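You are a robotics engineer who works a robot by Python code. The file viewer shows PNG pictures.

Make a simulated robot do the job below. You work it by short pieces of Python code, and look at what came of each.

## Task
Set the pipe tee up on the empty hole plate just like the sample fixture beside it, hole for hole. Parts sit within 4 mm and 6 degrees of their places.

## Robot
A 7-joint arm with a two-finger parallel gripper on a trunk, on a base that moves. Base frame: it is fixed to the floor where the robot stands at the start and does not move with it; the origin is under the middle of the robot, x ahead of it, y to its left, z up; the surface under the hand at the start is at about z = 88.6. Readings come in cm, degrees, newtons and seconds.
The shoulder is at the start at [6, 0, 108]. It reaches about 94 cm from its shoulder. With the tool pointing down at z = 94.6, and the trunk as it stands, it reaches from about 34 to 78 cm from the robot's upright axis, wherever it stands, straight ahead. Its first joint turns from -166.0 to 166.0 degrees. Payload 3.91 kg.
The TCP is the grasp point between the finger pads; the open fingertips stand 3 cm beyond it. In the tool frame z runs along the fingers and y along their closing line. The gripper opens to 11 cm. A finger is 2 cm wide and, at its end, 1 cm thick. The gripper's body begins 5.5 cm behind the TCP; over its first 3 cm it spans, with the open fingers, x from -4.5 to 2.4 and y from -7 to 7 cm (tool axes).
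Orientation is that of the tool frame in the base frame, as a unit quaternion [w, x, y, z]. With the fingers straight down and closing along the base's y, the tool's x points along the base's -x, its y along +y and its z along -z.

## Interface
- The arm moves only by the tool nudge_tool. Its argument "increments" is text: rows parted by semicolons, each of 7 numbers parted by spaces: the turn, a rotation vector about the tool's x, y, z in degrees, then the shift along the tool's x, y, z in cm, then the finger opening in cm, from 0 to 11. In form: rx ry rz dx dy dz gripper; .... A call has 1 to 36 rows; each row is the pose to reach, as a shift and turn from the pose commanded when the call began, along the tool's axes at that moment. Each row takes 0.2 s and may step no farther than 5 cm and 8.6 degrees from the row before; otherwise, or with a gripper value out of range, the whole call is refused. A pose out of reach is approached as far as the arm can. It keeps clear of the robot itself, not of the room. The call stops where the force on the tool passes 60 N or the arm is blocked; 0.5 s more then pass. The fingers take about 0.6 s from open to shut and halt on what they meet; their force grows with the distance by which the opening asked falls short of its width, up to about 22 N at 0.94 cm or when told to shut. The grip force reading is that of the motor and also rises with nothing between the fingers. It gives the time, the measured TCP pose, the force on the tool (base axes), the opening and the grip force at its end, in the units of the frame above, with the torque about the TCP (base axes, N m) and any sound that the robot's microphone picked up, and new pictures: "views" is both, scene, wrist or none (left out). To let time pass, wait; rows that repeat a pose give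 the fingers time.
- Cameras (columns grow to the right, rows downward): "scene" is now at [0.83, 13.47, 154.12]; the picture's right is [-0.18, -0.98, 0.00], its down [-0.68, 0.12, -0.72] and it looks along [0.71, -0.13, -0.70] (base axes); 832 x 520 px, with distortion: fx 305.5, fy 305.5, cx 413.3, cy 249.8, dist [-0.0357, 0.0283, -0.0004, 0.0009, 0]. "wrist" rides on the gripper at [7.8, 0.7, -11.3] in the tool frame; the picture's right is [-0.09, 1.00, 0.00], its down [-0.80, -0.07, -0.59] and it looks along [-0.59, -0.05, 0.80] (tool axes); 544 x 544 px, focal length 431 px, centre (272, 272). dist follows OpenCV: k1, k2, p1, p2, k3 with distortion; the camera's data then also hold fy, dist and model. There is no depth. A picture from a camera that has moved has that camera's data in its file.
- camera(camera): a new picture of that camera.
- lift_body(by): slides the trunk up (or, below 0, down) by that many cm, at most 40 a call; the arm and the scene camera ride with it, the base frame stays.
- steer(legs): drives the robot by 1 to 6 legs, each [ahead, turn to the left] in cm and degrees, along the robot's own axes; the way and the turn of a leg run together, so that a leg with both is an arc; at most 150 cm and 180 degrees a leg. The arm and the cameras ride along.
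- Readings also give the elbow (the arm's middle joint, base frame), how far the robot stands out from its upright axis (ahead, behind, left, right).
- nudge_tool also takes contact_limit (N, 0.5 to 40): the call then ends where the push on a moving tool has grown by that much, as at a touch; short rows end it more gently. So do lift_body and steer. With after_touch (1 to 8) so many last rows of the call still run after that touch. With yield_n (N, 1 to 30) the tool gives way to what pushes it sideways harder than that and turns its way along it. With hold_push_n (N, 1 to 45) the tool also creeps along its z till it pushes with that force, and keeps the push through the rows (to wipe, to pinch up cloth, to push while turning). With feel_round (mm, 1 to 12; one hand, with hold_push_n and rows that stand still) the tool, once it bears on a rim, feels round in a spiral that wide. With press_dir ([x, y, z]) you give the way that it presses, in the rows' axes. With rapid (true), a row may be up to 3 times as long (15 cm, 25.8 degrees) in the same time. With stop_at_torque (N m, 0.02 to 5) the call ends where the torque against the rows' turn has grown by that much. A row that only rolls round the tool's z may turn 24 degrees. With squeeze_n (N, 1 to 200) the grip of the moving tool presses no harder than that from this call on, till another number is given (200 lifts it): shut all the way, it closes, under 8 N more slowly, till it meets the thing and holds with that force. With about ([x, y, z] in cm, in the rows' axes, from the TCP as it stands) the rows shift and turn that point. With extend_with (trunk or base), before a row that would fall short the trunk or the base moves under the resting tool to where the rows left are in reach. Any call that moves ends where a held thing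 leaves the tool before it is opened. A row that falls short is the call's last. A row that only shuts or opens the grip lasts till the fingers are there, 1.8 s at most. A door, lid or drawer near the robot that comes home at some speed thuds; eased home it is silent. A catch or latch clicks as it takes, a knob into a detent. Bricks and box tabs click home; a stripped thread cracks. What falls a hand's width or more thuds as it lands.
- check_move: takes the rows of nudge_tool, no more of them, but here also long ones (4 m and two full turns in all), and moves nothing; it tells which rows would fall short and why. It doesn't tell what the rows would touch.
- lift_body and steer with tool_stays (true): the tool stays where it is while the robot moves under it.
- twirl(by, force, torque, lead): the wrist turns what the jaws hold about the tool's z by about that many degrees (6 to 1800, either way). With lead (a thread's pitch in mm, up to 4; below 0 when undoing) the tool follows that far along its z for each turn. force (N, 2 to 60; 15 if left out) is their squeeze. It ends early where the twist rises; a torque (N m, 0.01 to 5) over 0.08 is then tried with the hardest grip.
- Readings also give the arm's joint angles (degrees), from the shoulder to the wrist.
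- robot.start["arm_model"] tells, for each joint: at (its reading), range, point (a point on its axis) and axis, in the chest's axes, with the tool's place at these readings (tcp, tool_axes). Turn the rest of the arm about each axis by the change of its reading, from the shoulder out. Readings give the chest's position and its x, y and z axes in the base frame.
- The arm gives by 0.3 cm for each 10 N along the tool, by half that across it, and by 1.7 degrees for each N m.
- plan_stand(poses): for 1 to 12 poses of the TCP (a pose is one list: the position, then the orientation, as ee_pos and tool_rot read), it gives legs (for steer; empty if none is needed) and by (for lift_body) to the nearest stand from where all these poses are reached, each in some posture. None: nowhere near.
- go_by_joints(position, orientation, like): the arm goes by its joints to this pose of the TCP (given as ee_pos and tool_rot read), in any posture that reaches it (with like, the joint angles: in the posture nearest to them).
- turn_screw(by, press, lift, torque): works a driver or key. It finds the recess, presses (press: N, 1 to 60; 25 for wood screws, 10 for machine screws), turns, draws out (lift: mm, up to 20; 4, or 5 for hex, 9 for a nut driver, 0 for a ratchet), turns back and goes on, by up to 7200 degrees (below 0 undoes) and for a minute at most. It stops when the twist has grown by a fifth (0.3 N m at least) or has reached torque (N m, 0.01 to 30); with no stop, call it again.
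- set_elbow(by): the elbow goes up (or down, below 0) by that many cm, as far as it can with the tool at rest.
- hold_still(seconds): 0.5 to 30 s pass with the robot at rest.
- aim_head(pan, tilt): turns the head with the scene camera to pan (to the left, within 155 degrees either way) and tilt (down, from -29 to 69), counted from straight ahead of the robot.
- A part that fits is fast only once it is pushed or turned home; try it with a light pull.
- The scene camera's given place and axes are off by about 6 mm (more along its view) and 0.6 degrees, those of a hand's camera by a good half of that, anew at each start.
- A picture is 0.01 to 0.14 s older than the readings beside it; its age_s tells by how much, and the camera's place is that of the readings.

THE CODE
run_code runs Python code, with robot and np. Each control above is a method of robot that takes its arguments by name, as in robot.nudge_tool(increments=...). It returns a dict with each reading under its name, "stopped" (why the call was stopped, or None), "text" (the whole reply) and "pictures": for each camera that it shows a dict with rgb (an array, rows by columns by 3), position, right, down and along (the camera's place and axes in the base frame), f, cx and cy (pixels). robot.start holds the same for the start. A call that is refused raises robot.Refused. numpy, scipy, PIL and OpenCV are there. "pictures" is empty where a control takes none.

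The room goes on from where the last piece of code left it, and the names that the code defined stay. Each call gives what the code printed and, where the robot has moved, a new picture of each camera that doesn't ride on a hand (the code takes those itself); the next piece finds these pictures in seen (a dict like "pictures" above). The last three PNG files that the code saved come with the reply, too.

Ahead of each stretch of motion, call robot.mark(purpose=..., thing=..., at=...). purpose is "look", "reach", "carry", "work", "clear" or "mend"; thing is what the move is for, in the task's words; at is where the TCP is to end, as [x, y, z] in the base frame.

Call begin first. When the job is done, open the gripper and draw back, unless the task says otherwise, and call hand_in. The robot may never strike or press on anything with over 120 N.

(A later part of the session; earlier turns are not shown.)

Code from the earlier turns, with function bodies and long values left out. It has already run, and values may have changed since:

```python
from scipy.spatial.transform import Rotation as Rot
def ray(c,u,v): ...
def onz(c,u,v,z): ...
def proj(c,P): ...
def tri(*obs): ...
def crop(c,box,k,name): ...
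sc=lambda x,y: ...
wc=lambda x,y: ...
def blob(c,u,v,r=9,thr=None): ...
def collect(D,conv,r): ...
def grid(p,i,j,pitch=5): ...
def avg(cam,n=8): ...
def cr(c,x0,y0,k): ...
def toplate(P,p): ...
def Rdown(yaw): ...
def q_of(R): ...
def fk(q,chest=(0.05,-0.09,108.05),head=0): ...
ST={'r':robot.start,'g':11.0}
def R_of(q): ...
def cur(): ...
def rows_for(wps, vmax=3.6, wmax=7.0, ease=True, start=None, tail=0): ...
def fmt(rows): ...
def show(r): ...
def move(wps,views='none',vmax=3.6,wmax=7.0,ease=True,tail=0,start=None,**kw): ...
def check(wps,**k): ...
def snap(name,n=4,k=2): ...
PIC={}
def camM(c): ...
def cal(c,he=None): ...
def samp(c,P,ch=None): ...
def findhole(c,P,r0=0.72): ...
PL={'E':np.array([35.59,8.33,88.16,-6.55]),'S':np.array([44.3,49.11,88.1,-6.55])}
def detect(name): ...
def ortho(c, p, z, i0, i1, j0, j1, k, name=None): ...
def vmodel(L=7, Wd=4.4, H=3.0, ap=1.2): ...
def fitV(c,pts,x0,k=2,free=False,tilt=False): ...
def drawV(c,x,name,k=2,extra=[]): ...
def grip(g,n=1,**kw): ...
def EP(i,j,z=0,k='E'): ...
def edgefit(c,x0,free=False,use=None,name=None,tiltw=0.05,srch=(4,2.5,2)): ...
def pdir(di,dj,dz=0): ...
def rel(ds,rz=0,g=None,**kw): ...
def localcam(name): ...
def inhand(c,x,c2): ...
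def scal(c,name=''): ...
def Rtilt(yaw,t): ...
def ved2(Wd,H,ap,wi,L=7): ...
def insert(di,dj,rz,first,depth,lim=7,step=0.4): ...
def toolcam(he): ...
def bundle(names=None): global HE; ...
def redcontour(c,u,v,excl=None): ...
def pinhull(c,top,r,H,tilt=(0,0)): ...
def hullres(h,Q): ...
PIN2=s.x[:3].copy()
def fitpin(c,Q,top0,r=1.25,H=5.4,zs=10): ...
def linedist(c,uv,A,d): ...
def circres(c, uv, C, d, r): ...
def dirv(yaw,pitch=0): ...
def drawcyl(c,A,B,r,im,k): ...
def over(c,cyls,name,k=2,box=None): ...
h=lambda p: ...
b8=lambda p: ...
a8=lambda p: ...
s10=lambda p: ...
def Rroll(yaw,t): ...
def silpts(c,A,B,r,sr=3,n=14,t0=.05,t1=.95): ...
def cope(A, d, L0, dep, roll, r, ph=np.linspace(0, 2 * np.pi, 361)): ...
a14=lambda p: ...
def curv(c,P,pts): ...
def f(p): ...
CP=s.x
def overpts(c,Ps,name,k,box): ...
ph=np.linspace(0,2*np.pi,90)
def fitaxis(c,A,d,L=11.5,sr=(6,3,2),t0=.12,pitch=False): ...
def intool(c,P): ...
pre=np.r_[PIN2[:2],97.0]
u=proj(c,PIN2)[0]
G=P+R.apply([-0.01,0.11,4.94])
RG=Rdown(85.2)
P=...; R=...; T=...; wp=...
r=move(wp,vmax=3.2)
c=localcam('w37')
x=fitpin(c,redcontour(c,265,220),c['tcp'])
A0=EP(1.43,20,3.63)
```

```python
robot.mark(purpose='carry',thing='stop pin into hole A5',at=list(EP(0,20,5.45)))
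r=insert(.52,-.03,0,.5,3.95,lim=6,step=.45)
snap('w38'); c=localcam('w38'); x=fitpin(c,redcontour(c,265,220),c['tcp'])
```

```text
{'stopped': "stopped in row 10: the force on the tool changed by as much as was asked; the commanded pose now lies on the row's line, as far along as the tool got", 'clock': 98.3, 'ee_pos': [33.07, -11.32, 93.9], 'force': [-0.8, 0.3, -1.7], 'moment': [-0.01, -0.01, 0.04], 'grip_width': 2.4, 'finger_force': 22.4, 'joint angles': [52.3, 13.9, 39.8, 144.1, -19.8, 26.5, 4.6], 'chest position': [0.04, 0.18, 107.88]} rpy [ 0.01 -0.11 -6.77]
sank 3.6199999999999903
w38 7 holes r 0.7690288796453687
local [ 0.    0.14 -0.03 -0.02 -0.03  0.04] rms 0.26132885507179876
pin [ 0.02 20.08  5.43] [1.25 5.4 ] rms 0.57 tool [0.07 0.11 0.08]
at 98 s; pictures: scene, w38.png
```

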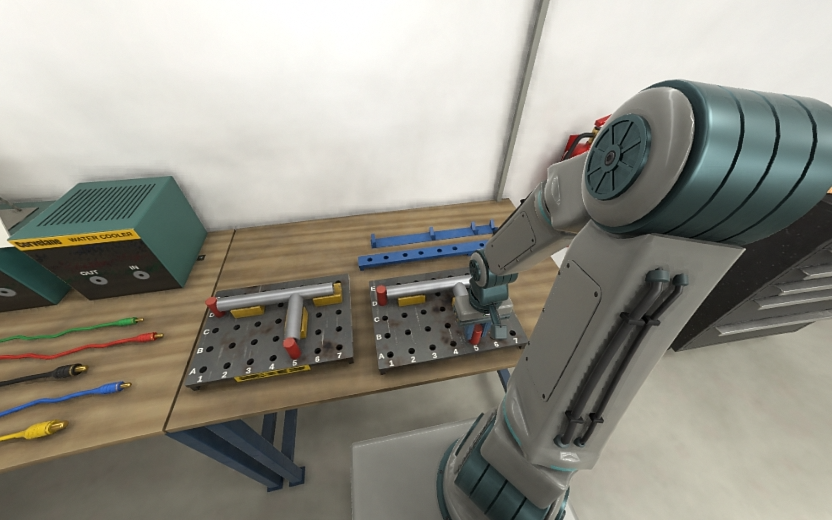

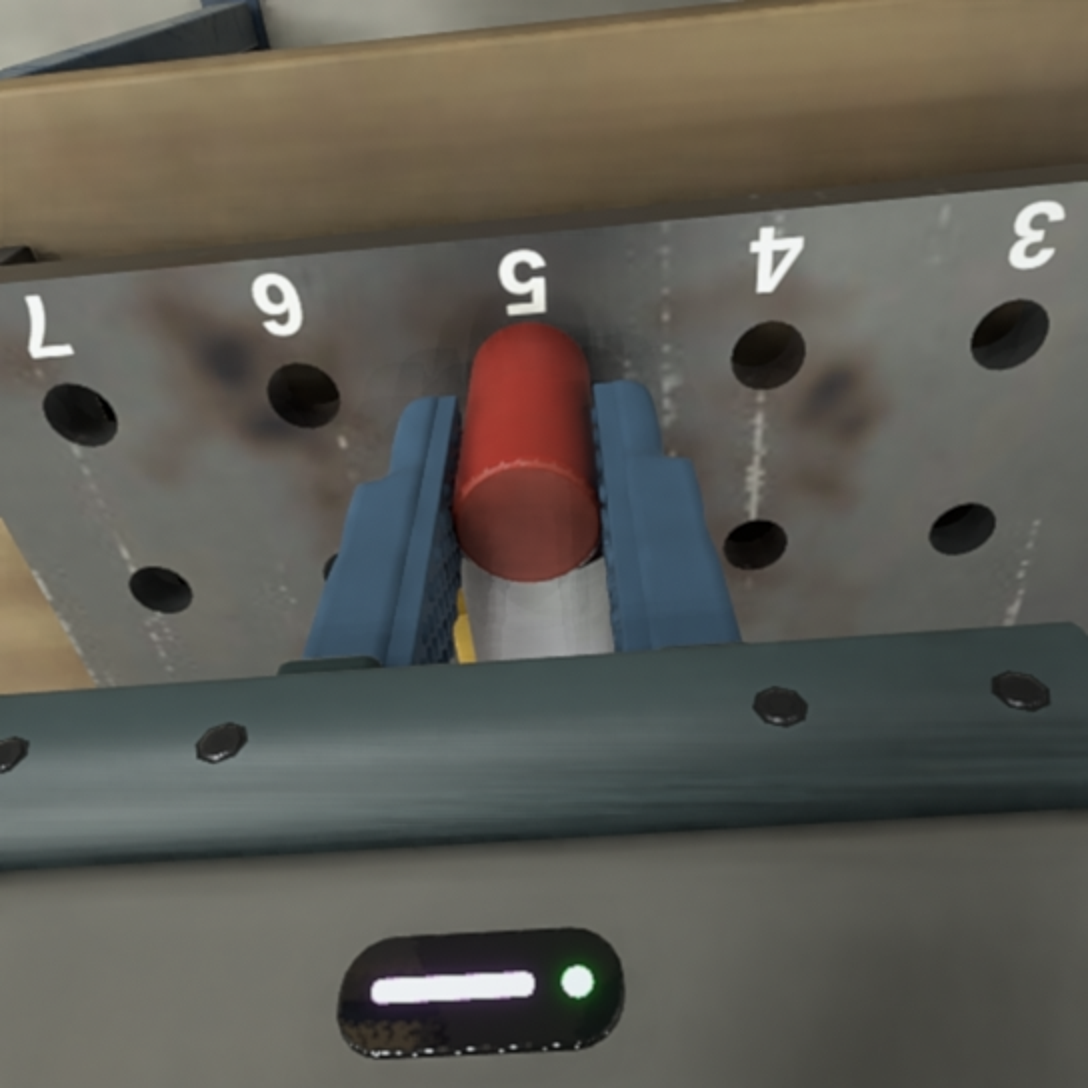

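```python
P,R=cur(); T=EP(4,15.3,30)
robot.mark(purpose='clear',thing='stop pin in A5',at=list(T))
r=grip(4.6)
r=move([(P+[0,0,4.5],R,5),(T,Rdown(PL['E'][3]),7)])
snap('w39'); c=localcam('w39')
def layout(k):
    Ps=[]
    for (i,j,yaw) in [(15,7.5,90),(15,27.5,90),(7.5,20,0)]:
        Rb=Rot.from_euler('z',PL[k][3]+yaw,degrees=True)
        for y in(-2.2,2.2):
            Ps.append(Rb.apply([(t,y,3) for t in np.linspace(-3.5,3.5,15)])+EP(i,j,0,k))
    for (i,j) in [(15,0),(0,20)]: Ps.append(EP(i,j,5.4,k)+1.25*np.stack([np.cos(ph),np.sin(ph),0*ph],1)[::3])
    for j in(1.3,29.3): Ps.append(cope(EP(15,j,3.63,k),pdir(0,1),0,0,0,1.67,ph[::3]))
    Ps.append(cope(EP(1.43,20,3.63,k),pdir(1,0),0,0,0,1.67,ph[::3])); Ps.append(cope(EP(1.43,20,3.63,k),pdir(1,0),CP[0],CP[1],0,1.67,np.linspace(-1.6,1.6,20)))
    return Ps
overpts(c,layout('E'),'a.png',4,(60,0,480,290))
S9=scal(avg('scene',10)); overpts(S9,layout('E')+layout('S'),'b.png',5,(180,255,540,395))
```

```text
{'stopped': None, 'clock': 98.8, 'ee_pos': [32.91, -11.21, 93.87], 'force': [0.3, -0.2, 0.3], 'moment': [0.0, -0.01, 0.0], 'grip_width': 4.61, 'finger_force': 0.1, 'joint angles': [52.3, 13.8, 39.8, 144.2, -19.8, 26.4, 4.6], 'chest position': [-0.05, 0.26, 107.98]} rpy [ 0.01 -0.11 -6.77]
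{'stopped': None, 'clock': 101.3, 'ee_pos': [37.6, -6.78, 118.41], 'force': [0.8, 1.0, 0.1], 'moment': [-0.03, 0.02, -0.02], 'grip_width': 7.0, 'finger_force': 0.0, 'joint angles': [58.2, -13.5, 45.0, 116.7, 9.7, 73.3, -17.2], 'chest position': [-0.06, 0.29, 107.97]} rpy [-0.13  0.22 -6.19]
w39 22 holes r 0.7472466715802413
local [ 0.02 -0.01 -0.04 -0.03 -0.03  0.02] rms 0.27196621869482573
 32 [-0.42  0.15  0.56 -0.18  0.47  0.14] 0.3300593734242815
at 101 s; pictures: scene, w39.png, a.png, b.png
```

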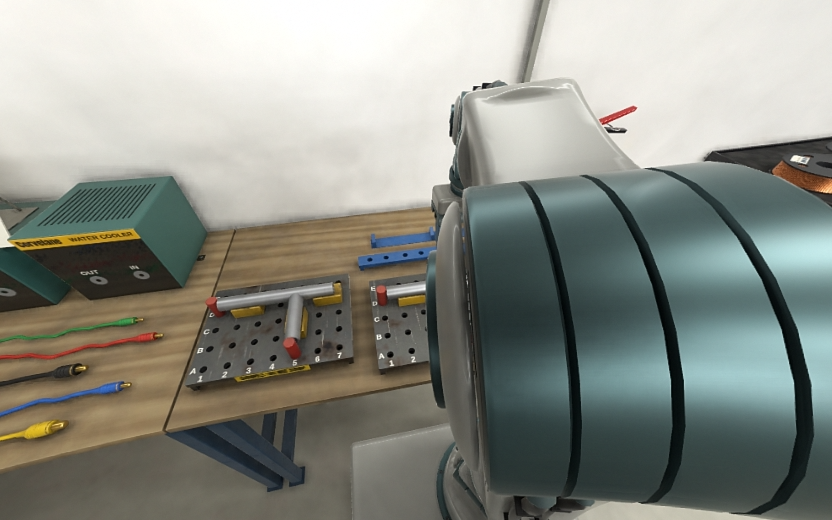

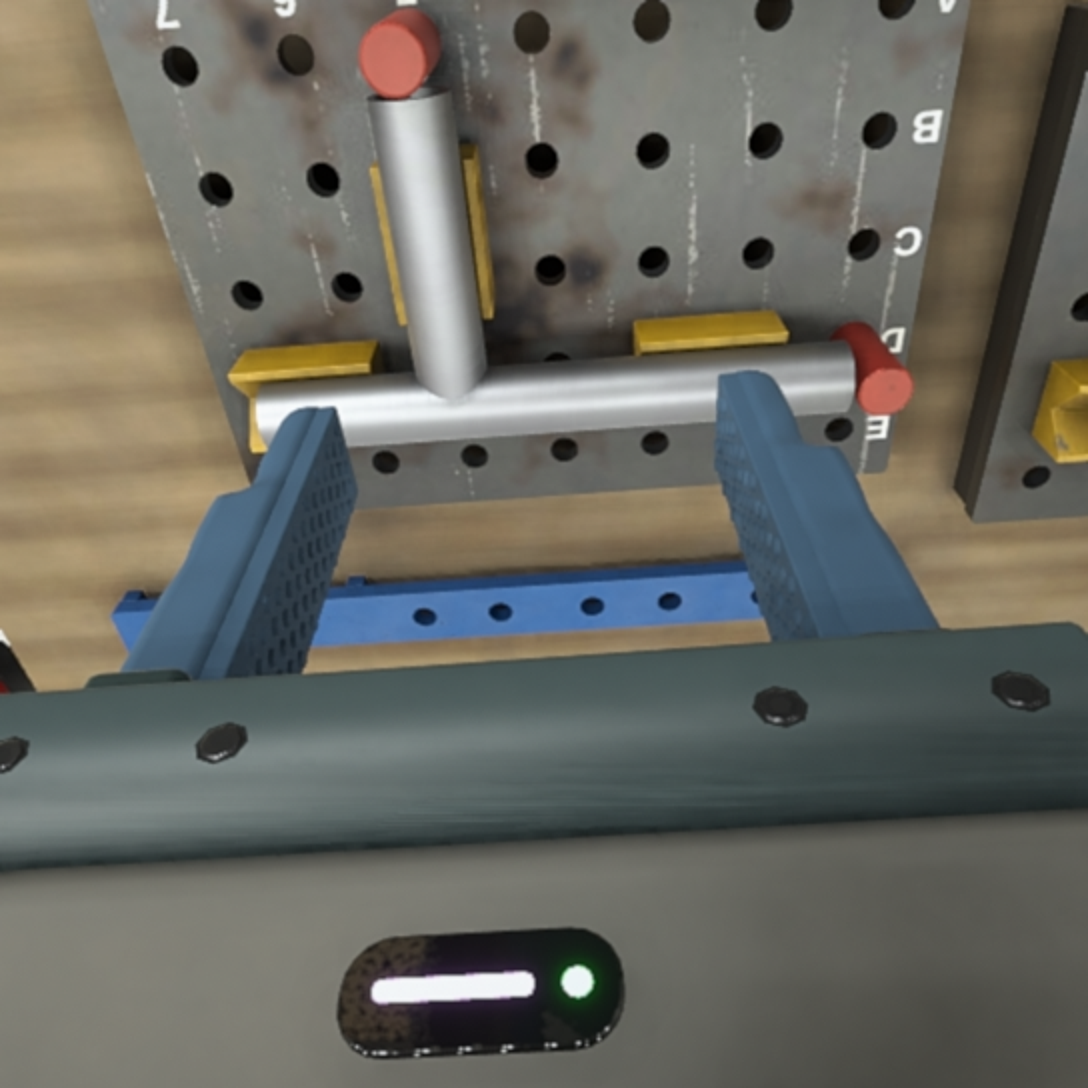

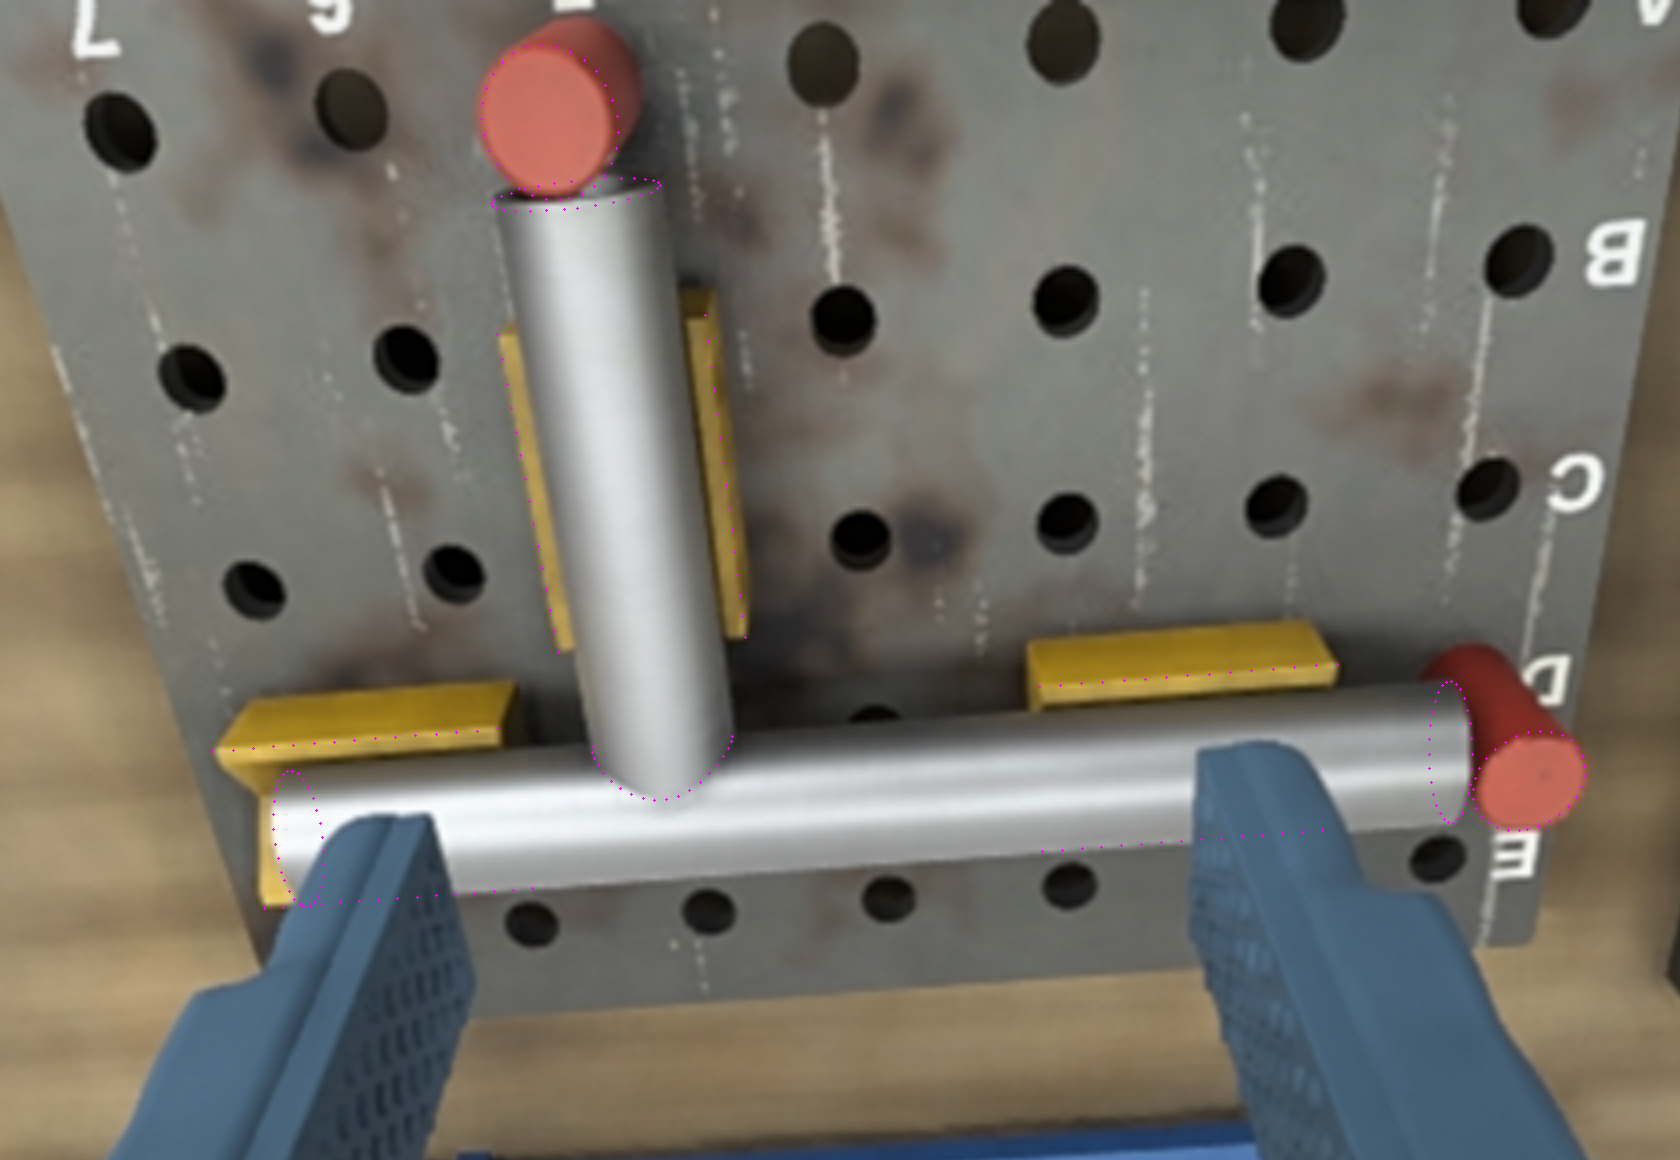

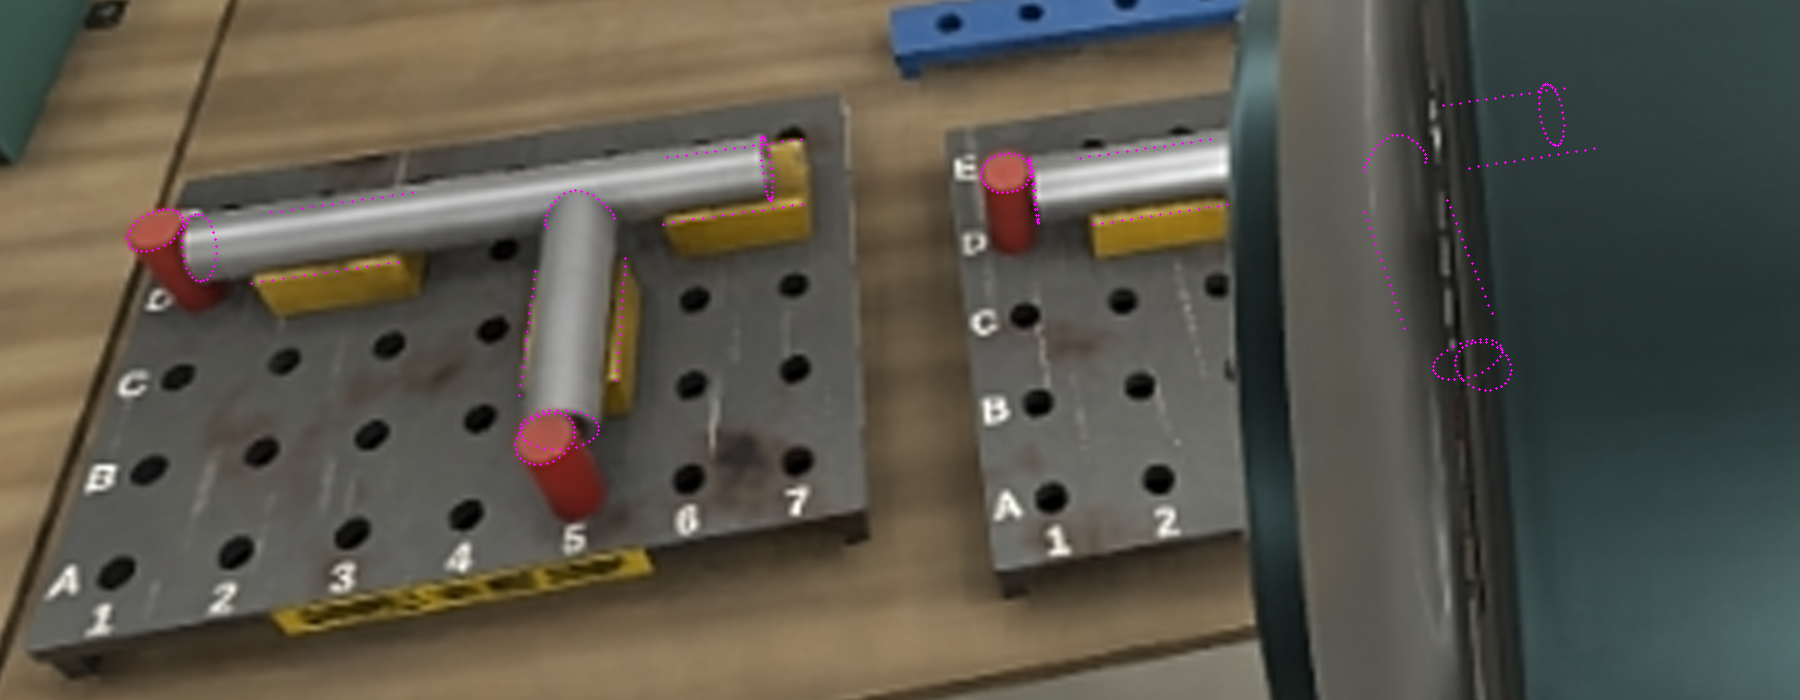

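Request:
hand_in()

```text
Handed in.
```

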